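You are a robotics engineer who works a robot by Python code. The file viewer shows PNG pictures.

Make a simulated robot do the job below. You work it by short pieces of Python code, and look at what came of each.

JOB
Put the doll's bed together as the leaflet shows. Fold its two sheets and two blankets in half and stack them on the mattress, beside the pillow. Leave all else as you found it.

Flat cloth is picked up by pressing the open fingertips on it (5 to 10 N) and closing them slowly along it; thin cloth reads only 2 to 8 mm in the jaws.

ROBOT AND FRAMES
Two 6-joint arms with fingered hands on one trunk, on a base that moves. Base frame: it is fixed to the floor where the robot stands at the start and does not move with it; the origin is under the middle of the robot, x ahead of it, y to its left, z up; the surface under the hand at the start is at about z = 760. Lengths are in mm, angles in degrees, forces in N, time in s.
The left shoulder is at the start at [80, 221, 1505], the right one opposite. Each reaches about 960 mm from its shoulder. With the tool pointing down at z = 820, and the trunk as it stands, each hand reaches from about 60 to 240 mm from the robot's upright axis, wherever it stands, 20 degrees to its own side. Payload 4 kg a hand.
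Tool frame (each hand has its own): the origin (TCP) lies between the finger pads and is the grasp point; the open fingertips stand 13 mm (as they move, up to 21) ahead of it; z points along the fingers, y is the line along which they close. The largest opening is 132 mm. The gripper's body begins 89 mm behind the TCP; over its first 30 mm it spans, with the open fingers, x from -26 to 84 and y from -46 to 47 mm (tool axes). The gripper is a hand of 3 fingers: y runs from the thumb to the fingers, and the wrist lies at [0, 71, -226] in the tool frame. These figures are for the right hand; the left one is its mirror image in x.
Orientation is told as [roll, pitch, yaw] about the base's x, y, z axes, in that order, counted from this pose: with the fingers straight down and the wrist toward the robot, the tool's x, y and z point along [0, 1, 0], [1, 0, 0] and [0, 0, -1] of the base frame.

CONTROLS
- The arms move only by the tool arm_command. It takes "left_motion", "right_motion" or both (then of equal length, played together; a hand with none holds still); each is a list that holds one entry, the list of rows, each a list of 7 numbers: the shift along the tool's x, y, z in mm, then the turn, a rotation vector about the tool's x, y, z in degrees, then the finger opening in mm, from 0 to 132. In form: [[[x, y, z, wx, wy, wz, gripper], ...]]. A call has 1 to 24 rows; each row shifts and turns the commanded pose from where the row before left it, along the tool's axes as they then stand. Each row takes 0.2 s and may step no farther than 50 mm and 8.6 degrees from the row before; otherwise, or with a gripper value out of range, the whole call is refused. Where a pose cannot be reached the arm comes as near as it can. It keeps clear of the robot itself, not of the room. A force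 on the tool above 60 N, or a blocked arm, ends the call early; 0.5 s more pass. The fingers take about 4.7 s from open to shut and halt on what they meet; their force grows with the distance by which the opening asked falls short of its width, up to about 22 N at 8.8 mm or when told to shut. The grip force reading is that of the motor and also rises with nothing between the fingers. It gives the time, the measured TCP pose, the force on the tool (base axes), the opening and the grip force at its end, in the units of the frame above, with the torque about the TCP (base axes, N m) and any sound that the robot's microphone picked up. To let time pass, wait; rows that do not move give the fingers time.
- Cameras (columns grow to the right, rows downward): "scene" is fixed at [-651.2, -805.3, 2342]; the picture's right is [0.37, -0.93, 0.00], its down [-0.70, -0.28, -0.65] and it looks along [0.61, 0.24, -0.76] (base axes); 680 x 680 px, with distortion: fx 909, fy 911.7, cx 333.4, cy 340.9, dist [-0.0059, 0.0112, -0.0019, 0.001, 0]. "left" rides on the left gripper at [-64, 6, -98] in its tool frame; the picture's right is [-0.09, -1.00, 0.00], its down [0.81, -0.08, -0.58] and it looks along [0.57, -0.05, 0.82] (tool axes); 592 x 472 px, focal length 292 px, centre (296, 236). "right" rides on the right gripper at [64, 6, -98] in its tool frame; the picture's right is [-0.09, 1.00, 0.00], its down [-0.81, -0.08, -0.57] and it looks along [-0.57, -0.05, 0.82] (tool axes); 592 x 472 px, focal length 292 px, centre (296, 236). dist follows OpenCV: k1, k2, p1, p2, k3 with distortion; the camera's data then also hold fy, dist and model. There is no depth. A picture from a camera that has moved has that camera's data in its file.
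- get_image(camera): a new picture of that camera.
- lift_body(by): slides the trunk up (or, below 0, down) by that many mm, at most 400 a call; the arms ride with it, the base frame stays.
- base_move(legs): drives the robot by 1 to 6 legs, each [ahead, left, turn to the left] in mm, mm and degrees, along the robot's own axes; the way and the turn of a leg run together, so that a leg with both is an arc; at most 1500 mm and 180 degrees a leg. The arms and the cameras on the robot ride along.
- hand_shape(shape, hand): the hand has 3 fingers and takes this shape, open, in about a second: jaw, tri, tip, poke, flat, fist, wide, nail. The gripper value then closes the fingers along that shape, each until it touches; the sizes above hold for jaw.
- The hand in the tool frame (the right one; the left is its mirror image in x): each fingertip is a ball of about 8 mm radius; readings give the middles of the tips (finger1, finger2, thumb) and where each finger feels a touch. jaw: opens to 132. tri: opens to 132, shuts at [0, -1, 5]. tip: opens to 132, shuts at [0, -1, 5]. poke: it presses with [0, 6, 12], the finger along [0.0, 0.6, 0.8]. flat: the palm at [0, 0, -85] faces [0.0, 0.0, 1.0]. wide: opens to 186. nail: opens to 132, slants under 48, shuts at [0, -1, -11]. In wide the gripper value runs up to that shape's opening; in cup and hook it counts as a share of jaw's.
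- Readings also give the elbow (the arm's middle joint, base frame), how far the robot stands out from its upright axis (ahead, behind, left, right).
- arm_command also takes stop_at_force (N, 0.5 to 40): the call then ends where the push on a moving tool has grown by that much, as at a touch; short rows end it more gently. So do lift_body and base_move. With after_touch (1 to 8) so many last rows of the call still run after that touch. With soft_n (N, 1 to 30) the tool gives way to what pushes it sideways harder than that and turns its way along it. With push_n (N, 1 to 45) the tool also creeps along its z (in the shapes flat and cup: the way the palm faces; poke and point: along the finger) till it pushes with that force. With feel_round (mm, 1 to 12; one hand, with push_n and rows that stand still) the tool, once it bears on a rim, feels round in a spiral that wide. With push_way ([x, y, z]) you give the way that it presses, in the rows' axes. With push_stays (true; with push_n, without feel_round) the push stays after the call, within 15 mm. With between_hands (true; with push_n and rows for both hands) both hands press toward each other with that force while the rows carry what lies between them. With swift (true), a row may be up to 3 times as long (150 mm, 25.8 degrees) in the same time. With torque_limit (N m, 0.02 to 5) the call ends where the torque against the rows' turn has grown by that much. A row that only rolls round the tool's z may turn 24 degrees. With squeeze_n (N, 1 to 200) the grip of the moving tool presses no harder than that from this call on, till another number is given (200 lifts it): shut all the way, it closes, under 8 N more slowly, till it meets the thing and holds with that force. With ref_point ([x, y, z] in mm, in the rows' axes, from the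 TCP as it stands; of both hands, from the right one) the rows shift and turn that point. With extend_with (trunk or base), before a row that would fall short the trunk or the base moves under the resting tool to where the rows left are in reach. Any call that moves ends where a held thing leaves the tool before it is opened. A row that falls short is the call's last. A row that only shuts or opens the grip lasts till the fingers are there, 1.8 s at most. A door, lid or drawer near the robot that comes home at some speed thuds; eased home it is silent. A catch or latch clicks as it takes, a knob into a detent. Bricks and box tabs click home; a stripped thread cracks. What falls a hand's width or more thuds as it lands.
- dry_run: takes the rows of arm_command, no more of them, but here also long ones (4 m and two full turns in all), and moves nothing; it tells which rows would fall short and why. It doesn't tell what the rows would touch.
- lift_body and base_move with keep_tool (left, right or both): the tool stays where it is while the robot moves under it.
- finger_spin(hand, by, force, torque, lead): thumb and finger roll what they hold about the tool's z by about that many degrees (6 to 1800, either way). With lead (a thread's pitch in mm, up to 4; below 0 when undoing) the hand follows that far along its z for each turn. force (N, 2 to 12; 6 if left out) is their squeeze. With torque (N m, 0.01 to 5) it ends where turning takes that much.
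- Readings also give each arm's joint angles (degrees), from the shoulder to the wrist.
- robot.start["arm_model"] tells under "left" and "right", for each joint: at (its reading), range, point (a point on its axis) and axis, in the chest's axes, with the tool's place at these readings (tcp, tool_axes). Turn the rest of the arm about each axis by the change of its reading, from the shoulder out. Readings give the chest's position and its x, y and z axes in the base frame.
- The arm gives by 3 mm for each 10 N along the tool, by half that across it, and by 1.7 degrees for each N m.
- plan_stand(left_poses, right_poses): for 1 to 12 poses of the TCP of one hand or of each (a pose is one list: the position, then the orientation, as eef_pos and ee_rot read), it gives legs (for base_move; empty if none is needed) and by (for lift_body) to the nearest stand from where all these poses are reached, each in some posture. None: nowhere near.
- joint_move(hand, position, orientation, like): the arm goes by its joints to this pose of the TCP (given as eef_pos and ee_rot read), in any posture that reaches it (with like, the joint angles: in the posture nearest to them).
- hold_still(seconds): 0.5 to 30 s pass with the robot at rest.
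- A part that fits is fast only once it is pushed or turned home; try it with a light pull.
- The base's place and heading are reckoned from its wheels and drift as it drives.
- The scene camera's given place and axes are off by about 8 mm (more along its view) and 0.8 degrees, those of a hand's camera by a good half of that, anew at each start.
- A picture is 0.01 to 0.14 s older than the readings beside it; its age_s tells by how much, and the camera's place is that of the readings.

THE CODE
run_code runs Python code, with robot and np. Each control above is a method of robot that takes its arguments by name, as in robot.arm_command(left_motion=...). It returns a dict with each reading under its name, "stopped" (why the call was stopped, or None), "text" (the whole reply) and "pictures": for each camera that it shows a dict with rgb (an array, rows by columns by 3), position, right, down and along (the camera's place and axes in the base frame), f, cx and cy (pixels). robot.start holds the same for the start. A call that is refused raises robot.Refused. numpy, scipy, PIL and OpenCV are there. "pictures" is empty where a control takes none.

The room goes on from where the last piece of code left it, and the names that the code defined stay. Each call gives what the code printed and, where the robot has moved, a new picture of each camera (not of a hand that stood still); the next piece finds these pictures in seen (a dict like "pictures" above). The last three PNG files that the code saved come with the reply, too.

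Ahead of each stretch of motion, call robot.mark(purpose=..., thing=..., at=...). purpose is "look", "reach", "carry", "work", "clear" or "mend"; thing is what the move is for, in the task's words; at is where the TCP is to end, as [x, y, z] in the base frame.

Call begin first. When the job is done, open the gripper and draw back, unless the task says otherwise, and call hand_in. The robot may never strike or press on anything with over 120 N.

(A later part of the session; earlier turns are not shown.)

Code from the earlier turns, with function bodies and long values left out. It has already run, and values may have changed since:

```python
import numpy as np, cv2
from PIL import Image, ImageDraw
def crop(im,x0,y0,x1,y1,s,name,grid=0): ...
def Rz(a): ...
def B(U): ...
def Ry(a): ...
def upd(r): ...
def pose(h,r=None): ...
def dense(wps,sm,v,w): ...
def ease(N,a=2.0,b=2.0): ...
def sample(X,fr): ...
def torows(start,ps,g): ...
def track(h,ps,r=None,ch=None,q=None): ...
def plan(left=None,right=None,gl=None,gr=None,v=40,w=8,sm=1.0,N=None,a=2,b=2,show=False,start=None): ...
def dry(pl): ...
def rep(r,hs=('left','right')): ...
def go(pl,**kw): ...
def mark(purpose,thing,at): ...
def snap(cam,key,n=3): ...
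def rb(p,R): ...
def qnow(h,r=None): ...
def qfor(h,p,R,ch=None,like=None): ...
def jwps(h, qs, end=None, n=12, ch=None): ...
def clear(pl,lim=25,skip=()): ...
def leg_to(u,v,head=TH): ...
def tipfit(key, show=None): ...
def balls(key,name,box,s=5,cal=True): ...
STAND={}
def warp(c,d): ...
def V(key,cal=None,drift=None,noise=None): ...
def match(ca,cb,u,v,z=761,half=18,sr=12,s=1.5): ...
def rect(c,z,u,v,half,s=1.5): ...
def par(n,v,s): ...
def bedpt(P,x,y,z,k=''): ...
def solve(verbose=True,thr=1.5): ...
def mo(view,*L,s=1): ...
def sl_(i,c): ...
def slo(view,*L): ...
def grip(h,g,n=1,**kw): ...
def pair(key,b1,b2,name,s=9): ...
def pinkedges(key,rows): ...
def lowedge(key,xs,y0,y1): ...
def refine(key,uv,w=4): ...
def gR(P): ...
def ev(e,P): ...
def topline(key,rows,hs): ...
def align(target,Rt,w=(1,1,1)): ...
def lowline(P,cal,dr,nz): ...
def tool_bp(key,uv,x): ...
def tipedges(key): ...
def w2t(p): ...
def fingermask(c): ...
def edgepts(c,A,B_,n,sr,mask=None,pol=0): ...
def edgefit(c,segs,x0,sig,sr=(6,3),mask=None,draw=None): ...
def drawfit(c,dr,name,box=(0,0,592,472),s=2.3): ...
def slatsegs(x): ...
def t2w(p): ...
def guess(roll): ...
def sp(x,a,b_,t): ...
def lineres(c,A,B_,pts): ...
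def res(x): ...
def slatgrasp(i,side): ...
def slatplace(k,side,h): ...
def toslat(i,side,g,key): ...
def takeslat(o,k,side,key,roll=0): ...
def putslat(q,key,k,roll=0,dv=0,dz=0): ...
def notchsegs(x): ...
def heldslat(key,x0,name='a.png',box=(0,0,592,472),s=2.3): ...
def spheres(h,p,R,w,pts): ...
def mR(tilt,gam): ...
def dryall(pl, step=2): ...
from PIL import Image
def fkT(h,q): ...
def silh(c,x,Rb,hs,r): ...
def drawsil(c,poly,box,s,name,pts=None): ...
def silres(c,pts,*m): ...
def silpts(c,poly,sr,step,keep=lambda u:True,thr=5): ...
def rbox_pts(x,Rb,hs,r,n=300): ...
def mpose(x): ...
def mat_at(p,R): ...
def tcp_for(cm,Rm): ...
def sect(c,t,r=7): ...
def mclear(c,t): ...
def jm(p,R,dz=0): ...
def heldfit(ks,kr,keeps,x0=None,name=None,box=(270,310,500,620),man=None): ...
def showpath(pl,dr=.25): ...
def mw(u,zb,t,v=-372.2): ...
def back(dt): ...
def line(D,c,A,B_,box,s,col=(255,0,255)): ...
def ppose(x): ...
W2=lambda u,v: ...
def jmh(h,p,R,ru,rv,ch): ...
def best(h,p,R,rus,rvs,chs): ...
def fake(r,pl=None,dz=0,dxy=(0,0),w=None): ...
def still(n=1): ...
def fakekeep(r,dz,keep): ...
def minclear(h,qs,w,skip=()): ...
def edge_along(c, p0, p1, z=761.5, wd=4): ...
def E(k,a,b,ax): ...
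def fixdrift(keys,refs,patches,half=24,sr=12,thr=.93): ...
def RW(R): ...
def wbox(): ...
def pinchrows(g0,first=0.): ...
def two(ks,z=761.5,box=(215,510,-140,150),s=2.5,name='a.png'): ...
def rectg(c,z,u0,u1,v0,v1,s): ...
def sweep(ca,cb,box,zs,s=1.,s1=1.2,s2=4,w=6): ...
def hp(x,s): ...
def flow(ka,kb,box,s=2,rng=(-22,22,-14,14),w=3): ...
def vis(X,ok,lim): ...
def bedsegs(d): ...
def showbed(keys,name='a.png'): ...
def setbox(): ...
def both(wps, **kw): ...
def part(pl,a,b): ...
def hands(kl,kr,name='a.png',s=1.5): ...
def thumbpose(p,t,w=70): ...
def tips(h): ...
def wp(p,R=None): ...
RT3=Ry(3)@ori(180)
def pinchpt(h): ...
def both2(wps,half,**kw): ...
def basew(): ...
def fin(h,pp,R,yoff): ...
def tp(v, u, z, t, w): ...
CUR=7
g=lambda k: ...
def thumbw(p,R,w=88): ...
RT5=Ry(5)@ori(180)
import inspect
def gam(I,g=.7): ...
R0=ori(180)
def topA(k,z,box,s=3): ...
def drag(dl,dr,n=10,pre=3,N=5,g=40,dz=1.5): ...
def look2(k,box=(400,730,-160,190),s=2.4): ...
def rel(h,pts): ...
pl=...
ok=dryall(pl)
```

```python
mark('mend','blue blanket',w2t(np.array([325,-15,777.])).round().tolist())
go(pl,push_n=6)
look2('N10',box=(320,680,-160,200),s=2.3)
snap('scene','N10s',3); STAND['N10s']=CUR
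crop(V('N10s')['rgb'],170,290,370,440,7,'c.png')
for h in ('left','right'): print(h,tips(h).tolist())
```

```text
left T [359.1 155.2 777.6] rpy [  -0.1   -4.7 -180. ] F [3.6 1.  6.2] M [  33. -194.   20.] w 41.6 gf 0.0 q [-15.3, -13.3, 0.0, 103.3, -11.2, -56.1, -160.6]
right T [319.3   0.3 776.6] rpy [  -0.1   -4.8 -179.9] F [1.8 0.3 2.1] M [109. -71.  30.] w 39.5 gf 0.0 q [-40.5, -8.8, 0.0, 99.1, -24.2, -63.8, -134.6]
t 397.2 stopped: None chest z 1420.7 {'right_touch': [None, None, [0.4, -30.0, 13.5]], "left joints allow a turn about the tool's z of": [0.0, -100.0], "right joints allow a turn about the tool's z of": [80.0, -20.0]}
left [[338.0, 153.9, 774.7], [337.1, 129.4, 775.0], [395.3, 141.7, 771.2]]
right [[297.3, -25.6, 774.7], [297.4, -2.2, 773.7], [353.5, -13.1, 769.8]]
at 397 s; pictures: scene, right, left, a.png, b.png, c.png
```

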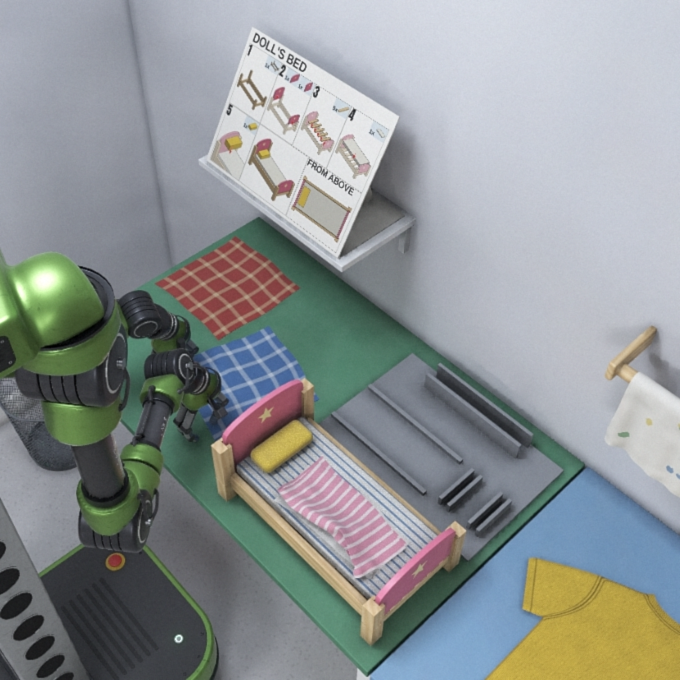

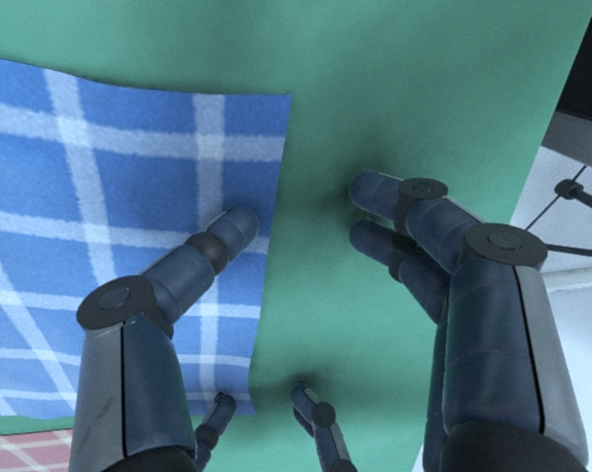

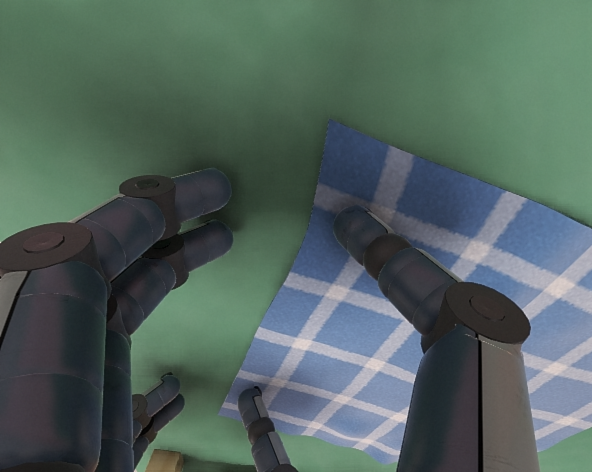

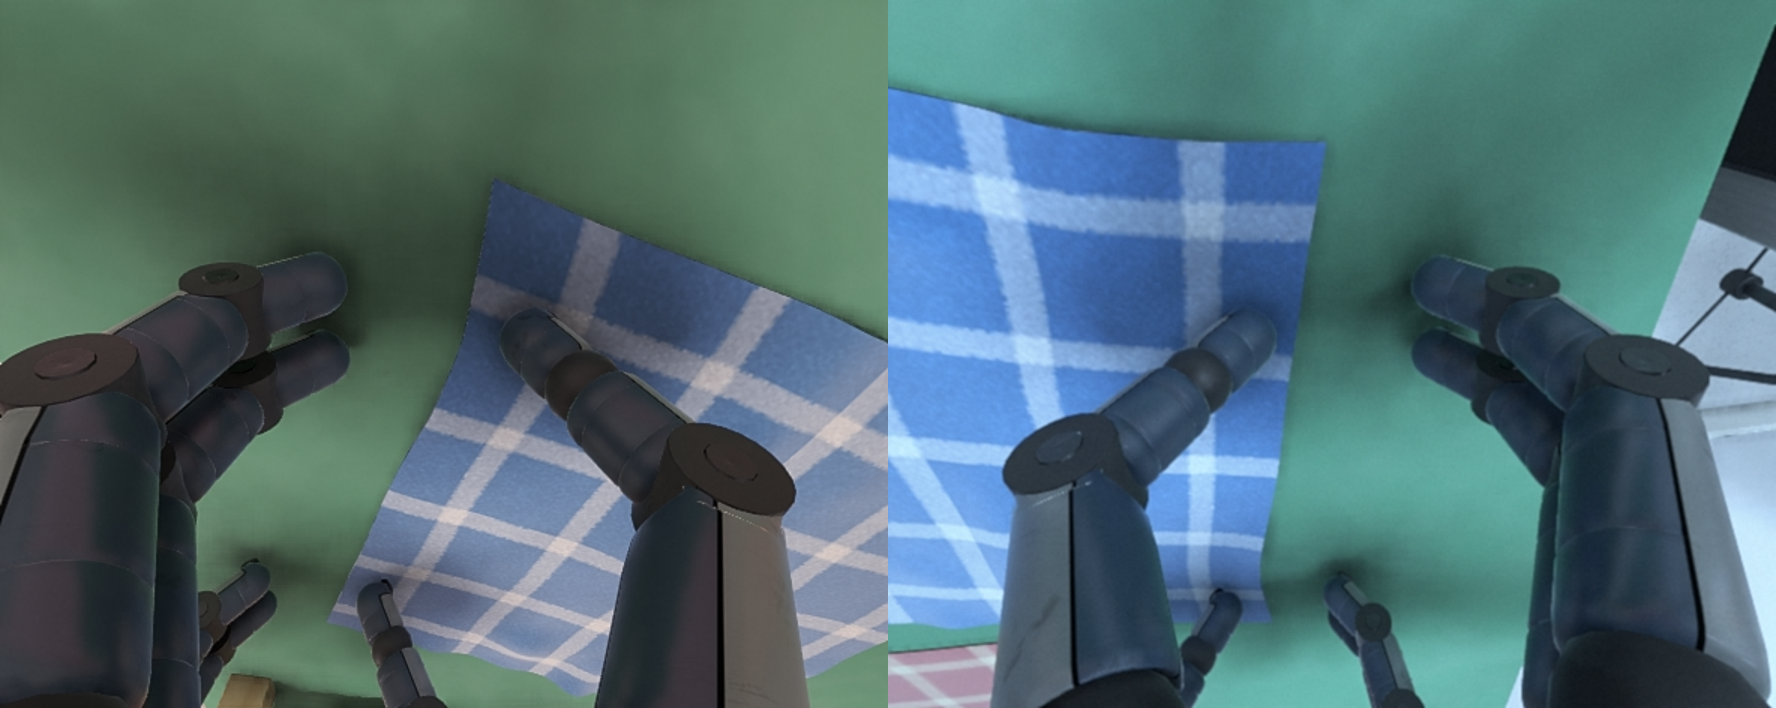

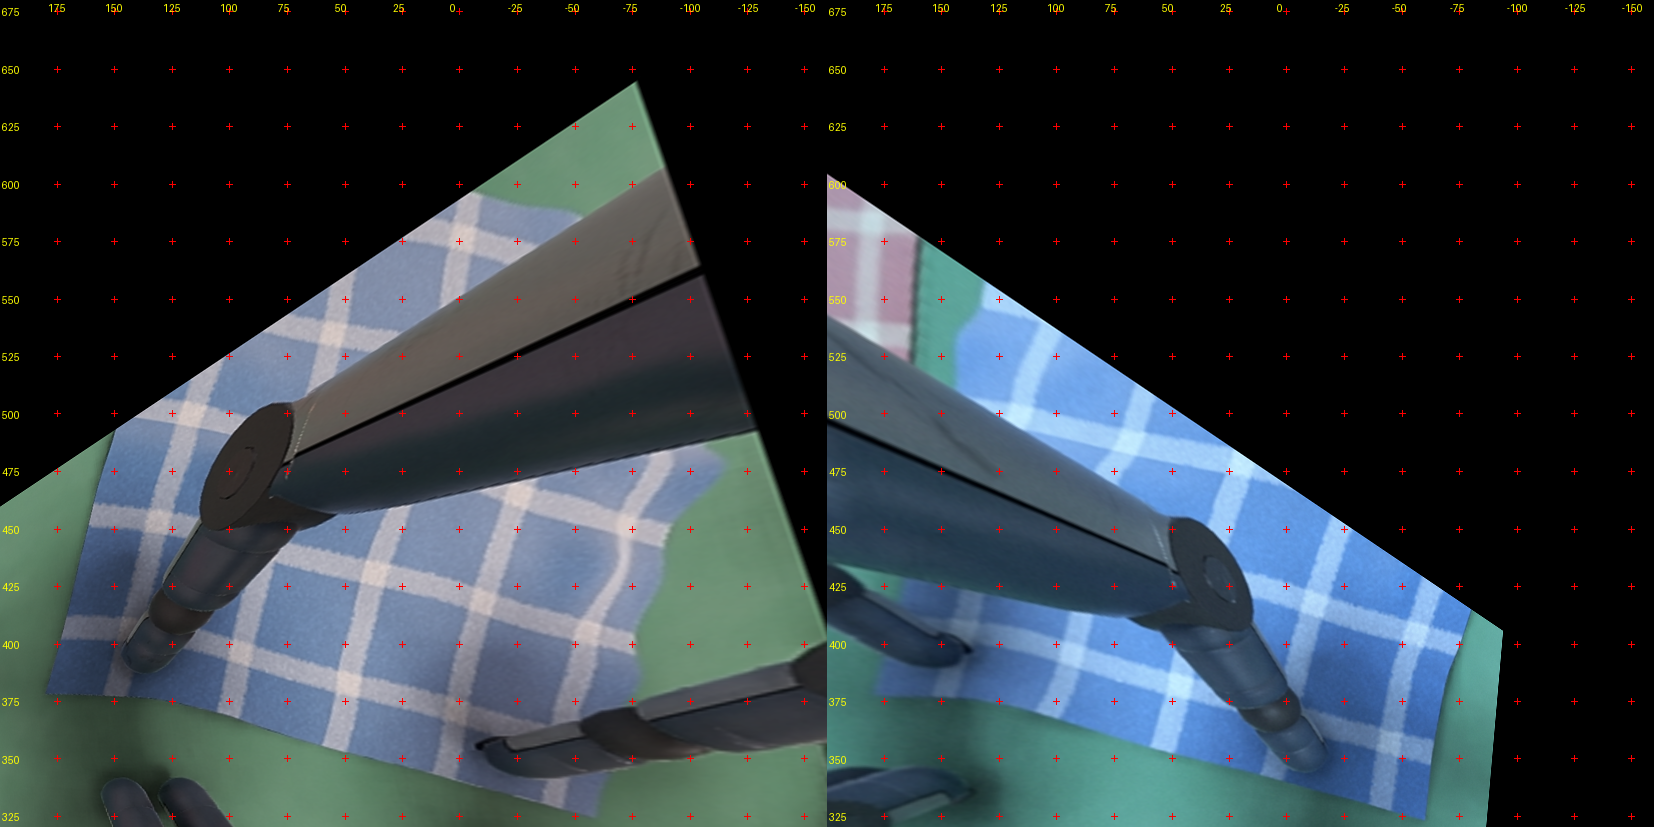

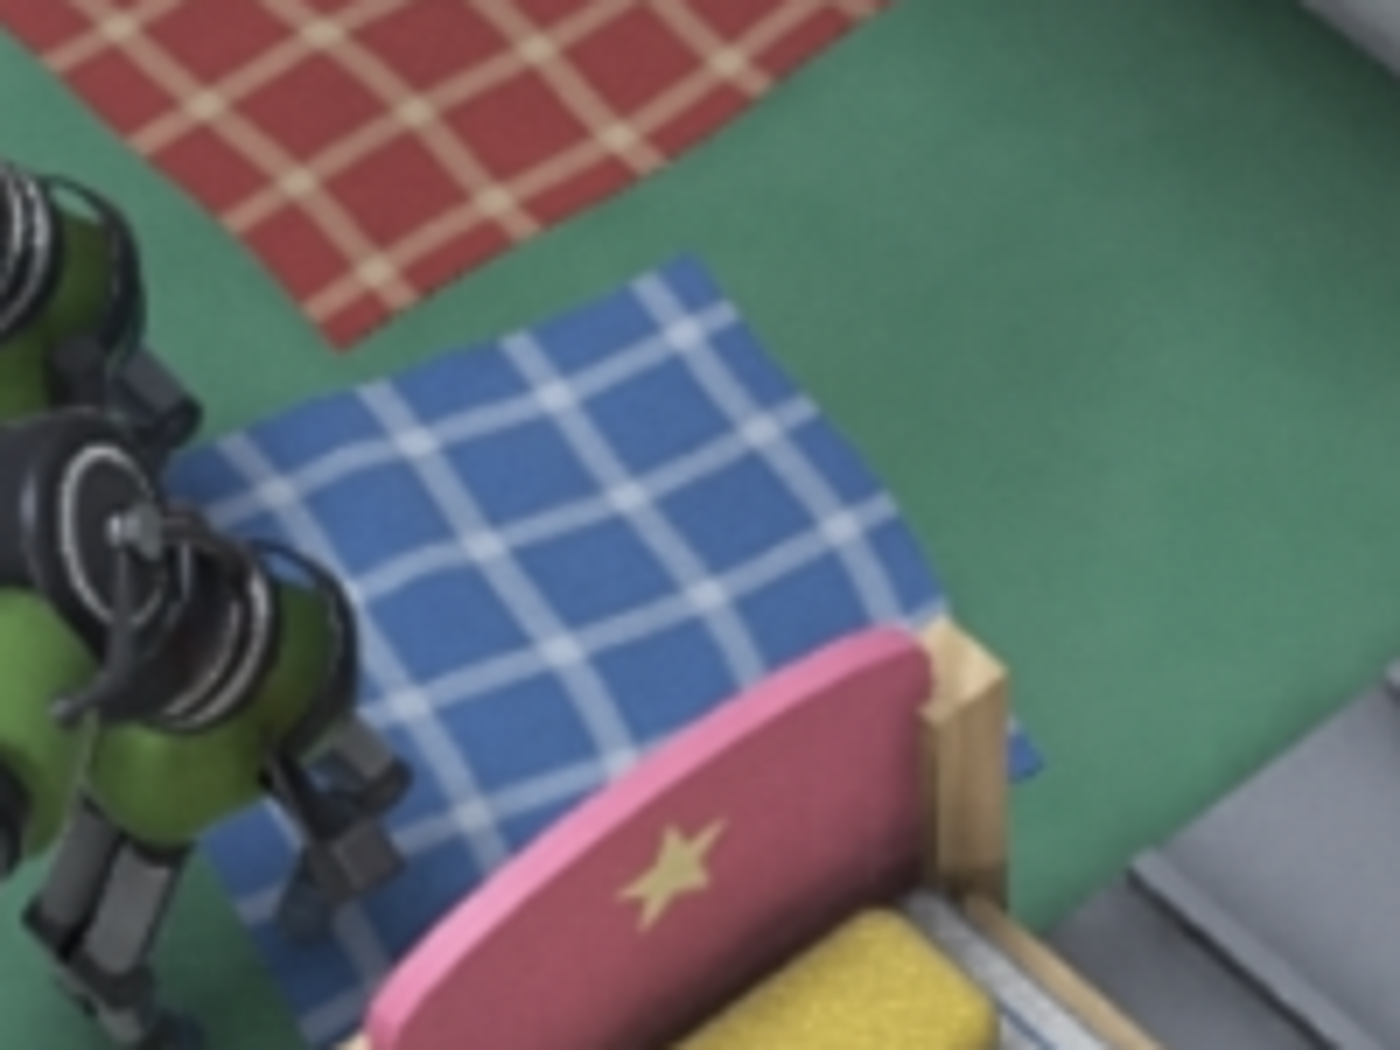

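```python
RL=Rz(-8)@Ry(1.3)@R0; RR=Rz(-13)@Ry(1.3)@R0
mark('reach','blue blanket',w2t(np.array([442,-50,805.])).round().tolist())
pl=plan(left=[wp((370,141,794),RT5),wp((430,129,810),Rz(-4)@RT3),wp((481,117,806),RL)],right=[wp((329,-14,793),RT5),wp((388,-32,810),Rz(-6.5)@RT3),wp((441,-49,806),RR)],gl=39,gr=39,v=20,w=4,sm=.7)
print({h:len(pl[h]['rows']) for h in pl}); clear(pl); ok=dryall(pl)
pl2=plan(left=[wp((481,117,806),RL),wp((482,117,775),RL)],right=[wp((441,-49,806),RR),wp((442,-51,775),RR)],gl=39,gr=39,v=20,w=4,sm=.7); clear(pl2)
```

```text
left N 9 step 18.9 1.6 ikerr 3.0 margins [ 92.  53.  43. 153.  56.   0.] dq 3.0 qend [ -13.    3.   91.   -5.  -55. -172.]
right N 9 step 19.5 2.3 ikerr 0.3 margins [ 67.  58.  47. 137.  48.  35.] dq 2.0 qend [ -28.    3.   91.  -27.  -65. -134.]
{'left': 9, 'right': 9}
left clearance {'table': (7, 'finger', 0)}
right clearance {'table': (6, 'finger', 0)}
arm to arm (44, 'wrist', 'wrist', 0)
['every row is in reach']
left N 10 step 19.0 1.4 ikerr 1.6 margins [ 92.  54.  45. 153.  59.   0.] dq 3.0 qend [ -13.    3.   85.   -5.  -50. -172.]
right N 10 step 19.4 2.1 ikerr 0.3 margins [ 67.  58.  49. 136.  50.  37.] dq 3.0 qend [ -28.    3.   85.  -28.  -60. -132.]
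left clearance {'table': (2, 'finger', 9)}
right clearance {'table': (2, 'finger', 9), 'hboard': (21, 'forearm', 9)}
arm to arm (44, 'wrist', 'wrist', 0)
at 397 s; pictures: scene
```

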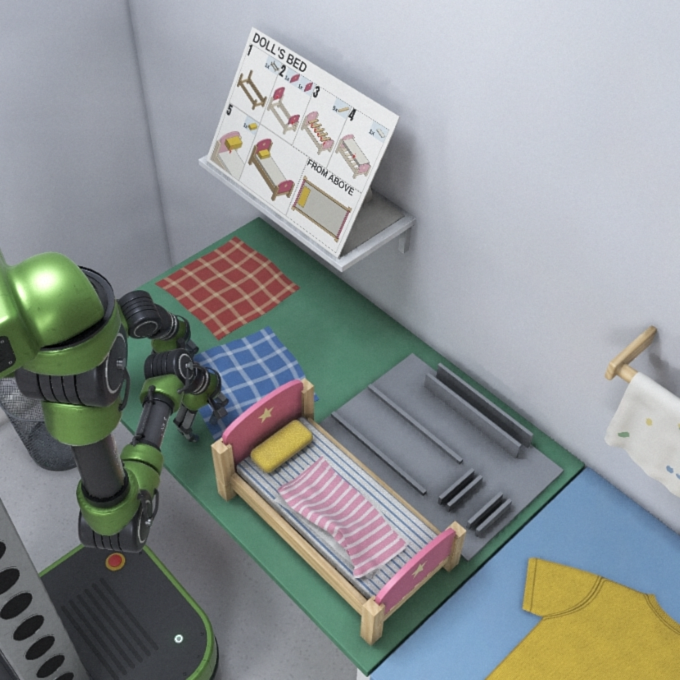

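```python
RL=Rz(-6)@Ry(1.3)@R0
pl=plan(left=[wp((370,141,794),RT5),wp((430,129,808),Rz(-3)@RT3),wp((481,117,802),RL)],right=[wp((329,-14,793),RT5),wp((388,-32,808),Rz(-6.5)@RT3),wp((441,-49,802),RR)],gl=39,gr=39,v=20,w=4,sm=.7)
print({h:len(pl[h]['rows']) for h in pl}); clear(pl); ok=dryall(pl)
if ok:
    go(pl); look2('N11',box=(320,640,-140,190),s=2.5)
    for h in ('left','right'): print(h,tips(h).tolist())
```

```text
left N 9 step 18.9 1.2 ikerr 0.3 margins [ 92.  53.  43. 153.  56.   2.] dq 3.0 qend [ -14.    3.   91.   -6.  -55. -170.]
right N 9 step 19.4 2.3 ikerr 0.3 margins [ 67.  58.  47. 137.  48.  35.] dq 3.0 qend [ -28.    3.   90.  -27.  -65. -134.]
{'left': 9, 'right': 9}
left clearance {'table': (7, 'finger', 0)}
right clearance {'table': (6, 'finger', 0)}
arm to arm (44, 'wrist', 'wrist', 0)
['every row is in reach']
left T [473.1 130.5 799. ] rpy [  0.   -1.6 174.4] F [ 0.7 -0.  -0.2] M [  4. 112.  10.] w 39.0 gf 0.0 q [-13.7, 2.1, 0.0, 90.9, -6.6, -55.0, -169.3]
right T [433.3 -36.6 800.2] rpy [  0.1  -1.6 167. ] F [-0.9  0.  -0.1] M [ -28. -133.   10.] w 39.3 gf 0.0 q [-28.5, 2.1, 0.0, 91.1, -26.7, -64.8, -133.9]
t 399.8 stopped: None chest z 1420.6 {"left joints allow a turn about the tool's z of": [0.0, -120.0], "right joints allow a turn about the tool's z of": [90.0, -30.0]}
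left [[453.9, 131.7, 794.9], [450.8, 107.6, 795.5], [507.2, 113.6, 793.1]]
right [[409.4, -55.9, 796.7], [414.8, -33.1, 795.7], [467.3, -56.6, 795.3]]
at 400 s; pictures: scene, right, left, a.png, b.png
```

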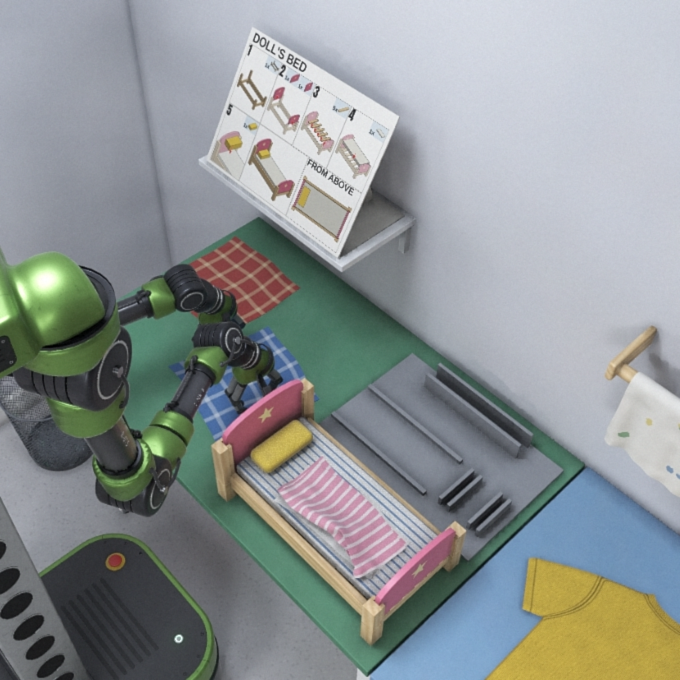

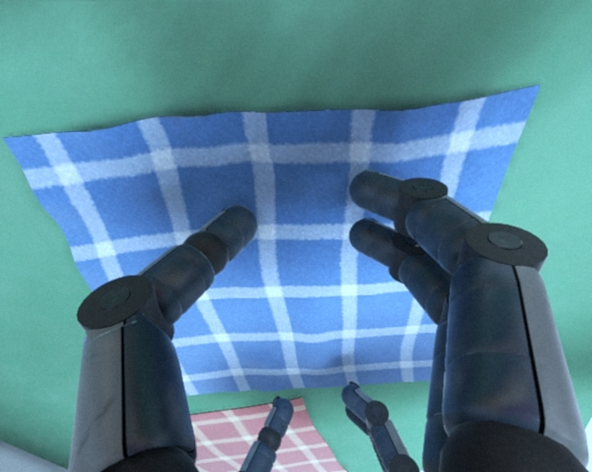

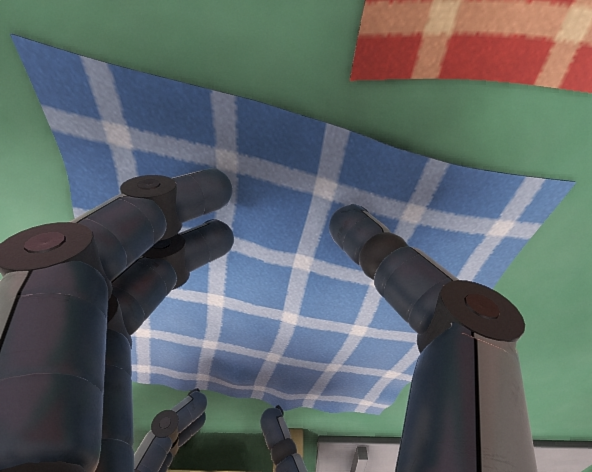

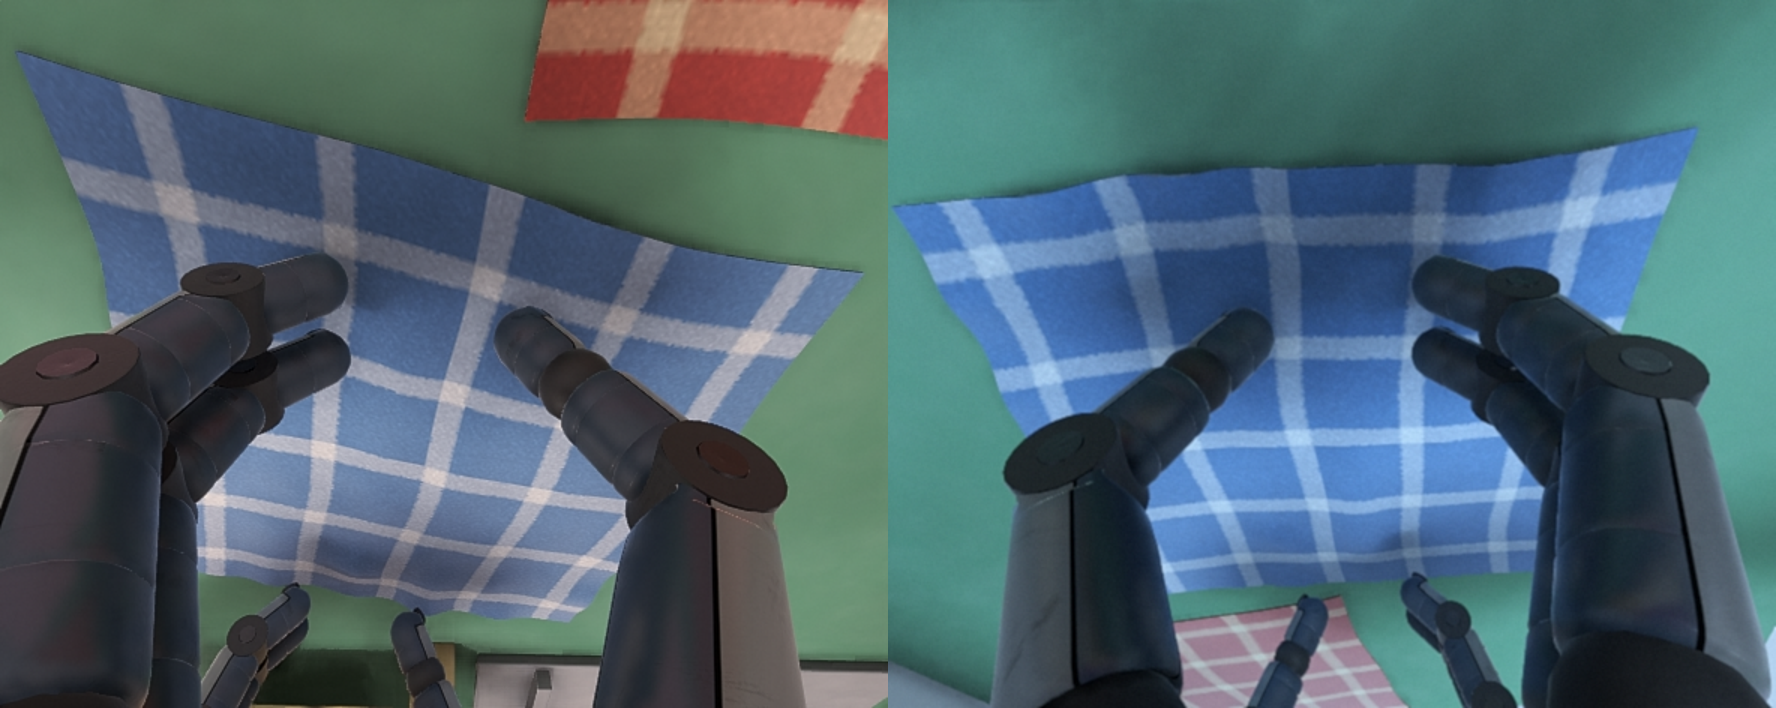

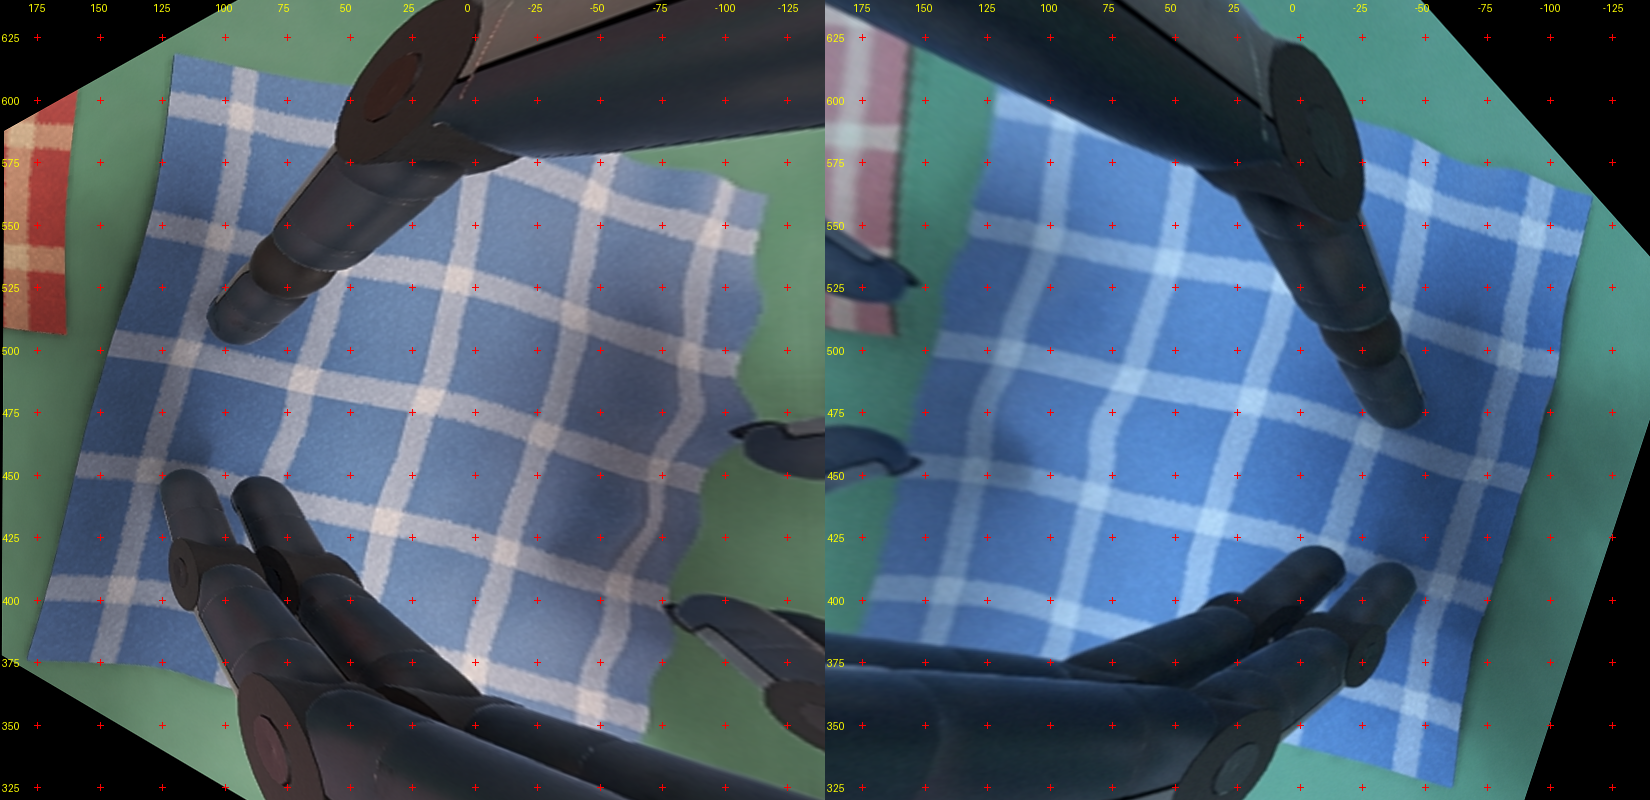

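```python
def strip(keys,box,s,name,z=762):
    ims=[topA(k,z,box,s)[0] for k in keys]
    I=Image.fromarray(np.clip(255*(np.clip(np.concatenate(ims,1),0,255)/255)**.8,0,255).astype(np.uint8)); D=ImageDraw.Draw(I); W=ims[0].shape[1]
    for u in range(int(np.ceil(box[0]/10))*10,box[1]+1,10):
        y=(box[1]-u)*s; D.text((2,y-5),str(u),fill=(255,255,0))
        for j in range(len(keys)):
            for v in range(int(np.ceil(box[2]/10))*10,box[3]+1,10):
                x=j*W+(box[3]-v)*s; D.line([(x-2,y),(x+2,y)],fill=(255,0,0))
    for j in range(len(keys)):
        for v in range(int(np.ceil(box[2]/20))*20,box[3]+1,20): D.text((j*W+(box[3]-v)*s-8,2),str(v),fill=(255,255,0))
    I.save(name)
strip(['N11l','N11r'],(340,570,-130,20),5,'a.png')
strip(['N11l','N11r'],(380,610,30,180),5,'b.png')
```

```text
at 400 s; pictures: a.png, b.png
```

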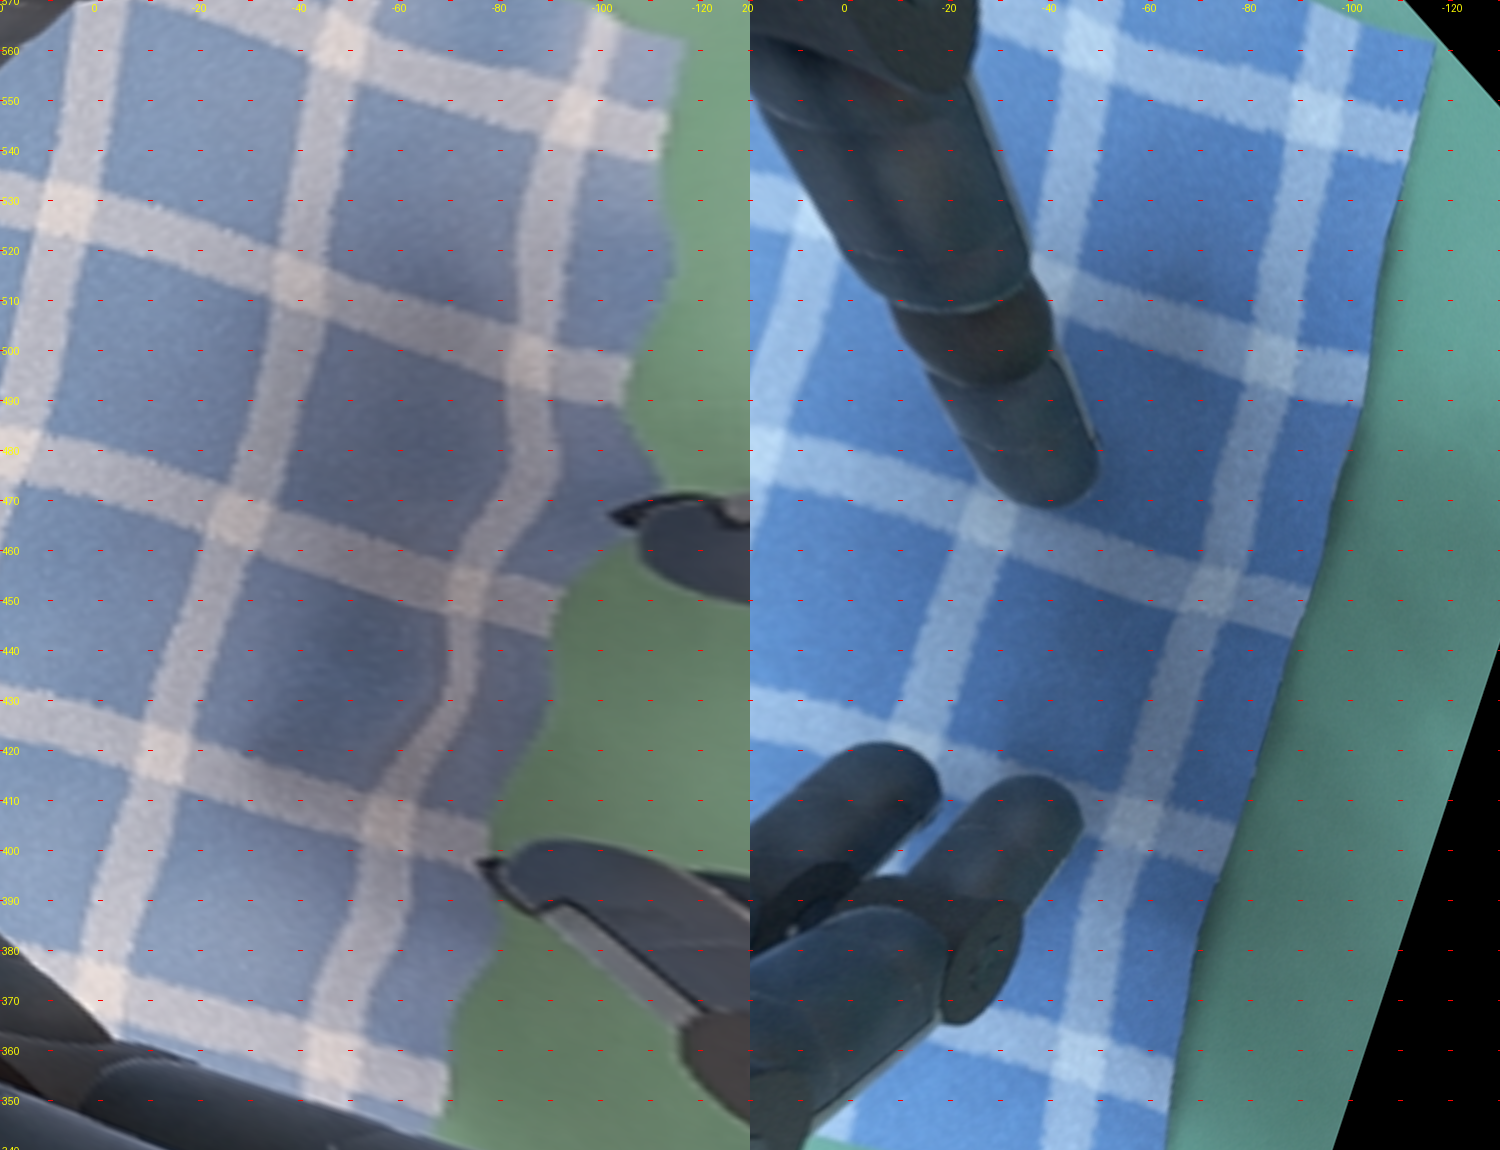

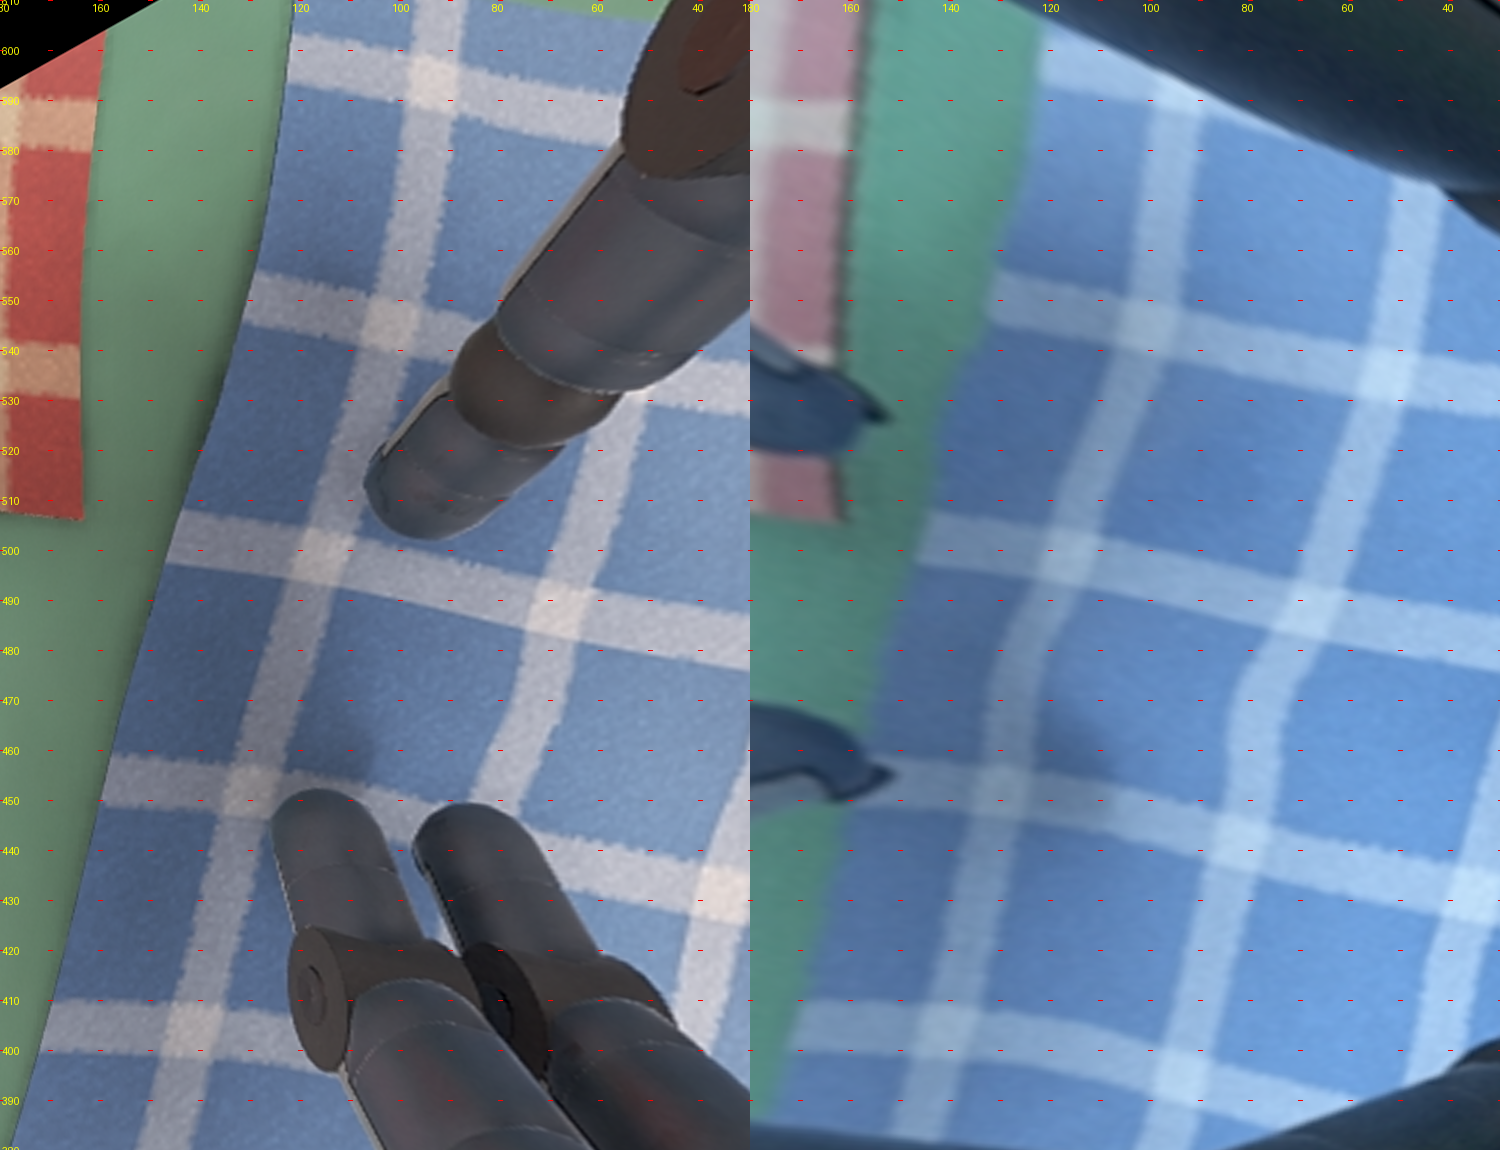

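```python
RR=Rz(-12.5)@Ry(1.3)@R0
pl=plan(left=[wp((494,112.5,788),RL),wp((494.5,112.5,778.5),RL)],right=[wp((453.5,-56,788),RR),wp((454.2,-56.3,778.5),RR)],gl=39,gr=39,v=7,w=2,sm=.6)
print({h:len(pl[h]['rows']) for h in pl}); clear(pl); ok=dryall(pl)
```

```text
left N 7 step 5.6 0.1 ikerr 0.0 margins [ 93.  69.  57. 157.  60.   3.] dq 1.0 qend [ -14.    5.   84.   -7.  -51. -169.]
right N 7 step 5.7 0.2 ikerr 0.1 margins [ 79.  69.  57. 137.  51.  37.] dq 1.0 qend [ -27.    4.   85.  -27.  -60. -134.]
{'left': 7, 'right': 7}
left clearance {'table': (5, 'finger', 6)}
right clearance {'table': (5, 'finger', 6), 'postHF': (21, 'cam', 6), 'hboard': (19, 'forearm', 6)}
arm to arm (47, 'wrist', 'wrist', 0)
['every row is in reach']
at 400 s; pictures: scene
```

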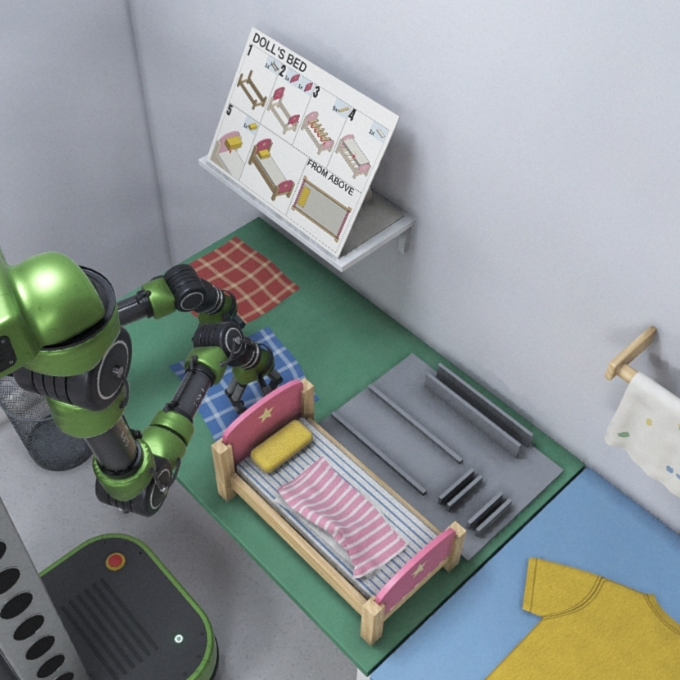

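```python
mark('reach','blue blanket',w2t(np.array([454,-56,775.])).round().tolist())
go(pl)
rows=[[0,0,2,0,0,0,39],[0,0,1.0,0,0,0,39]]+[[0,0,0,0,0,0,39]]*3
r=upd(robot.arm_command(left_motion=[rows],right_motion=[rows],push_n=7)); rep(r)
for h in ('left','right'): print(h,tips(h).tolist(), r.get(h+'_touch'))
look2('N12',box=(320,640,-140,190),s=2.5)
```

```text
left T [487.1 126.7 778.8] rpy [ -0.3  -1.4 173.9] F [0.3 0.1 0. ] M [-21.  46.  10.] w 39.0 gf 0.0 q [-13.9, 4.5, 0.0, 84.7, -7.1, -51.0, -169.1]
right T [448.1 -42.4 778.4] rpy [  0.1  -1.7 167. ] F [-0.5 -0.  -0.5] M [  1. -98.  10.] w 39.3 gf 0.1 q [-26.8, 4.1, 0.0, 85.2, -26.8, -60.5, -133.6]
t 401.9 stopped: None chest z 1420.6 {"left joints allow a turn about the tool's z of": [0.0, -140.0], "right joints allow a turn about the tool's z of": [100.0, -20.0]}
left T [488.6 126.4 774.8] rpy [ -0.4  -0.8 174. ] F [0.3 0.5 7.4] M [126. -85.  50.] w 39.5 gf 0.0 q [-13.9, 4.8, 0.0, 83.5, -7.5, -49.6, -168.8]
right T [447.7 -42.3 775.1] rpy [ -0.   -0.9 167.2] F [-2.2 -1.7  8.6] M [ -41. -128.  -40.] w 38.7 gf 0.1 q [-27.0, 3.9, 0.0, 84.5, -27.5, -59.3, -132.9]
t 403.5 stopped: None chest z 1420.7 {'left_mean force': [0.78, 0.27, 7.54], 'right_mean force': [-2.06, -0.6, 9.18], 'right_touch': [None, None, [0.3, -31.1, 13.7]], "left joints allow a turn about the tool's z of": [0.0, -160.0], "right joints allow a turn about the tool's z of": [110.0, -20.0]}
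left [[469.6, 127.8, 770.4], [466.3, 103.7, 770.8], [521.9, 108.7, 771.0]] None
right [[423.7, -61.6, 771.2], [429.1, -38.9, 770.2], [480.9, -62.5, 770.8]] [None, None, [0.3, -31.1, 13.7]]
at 404 s; pictures: scene, right, left, a.png, b.png
```

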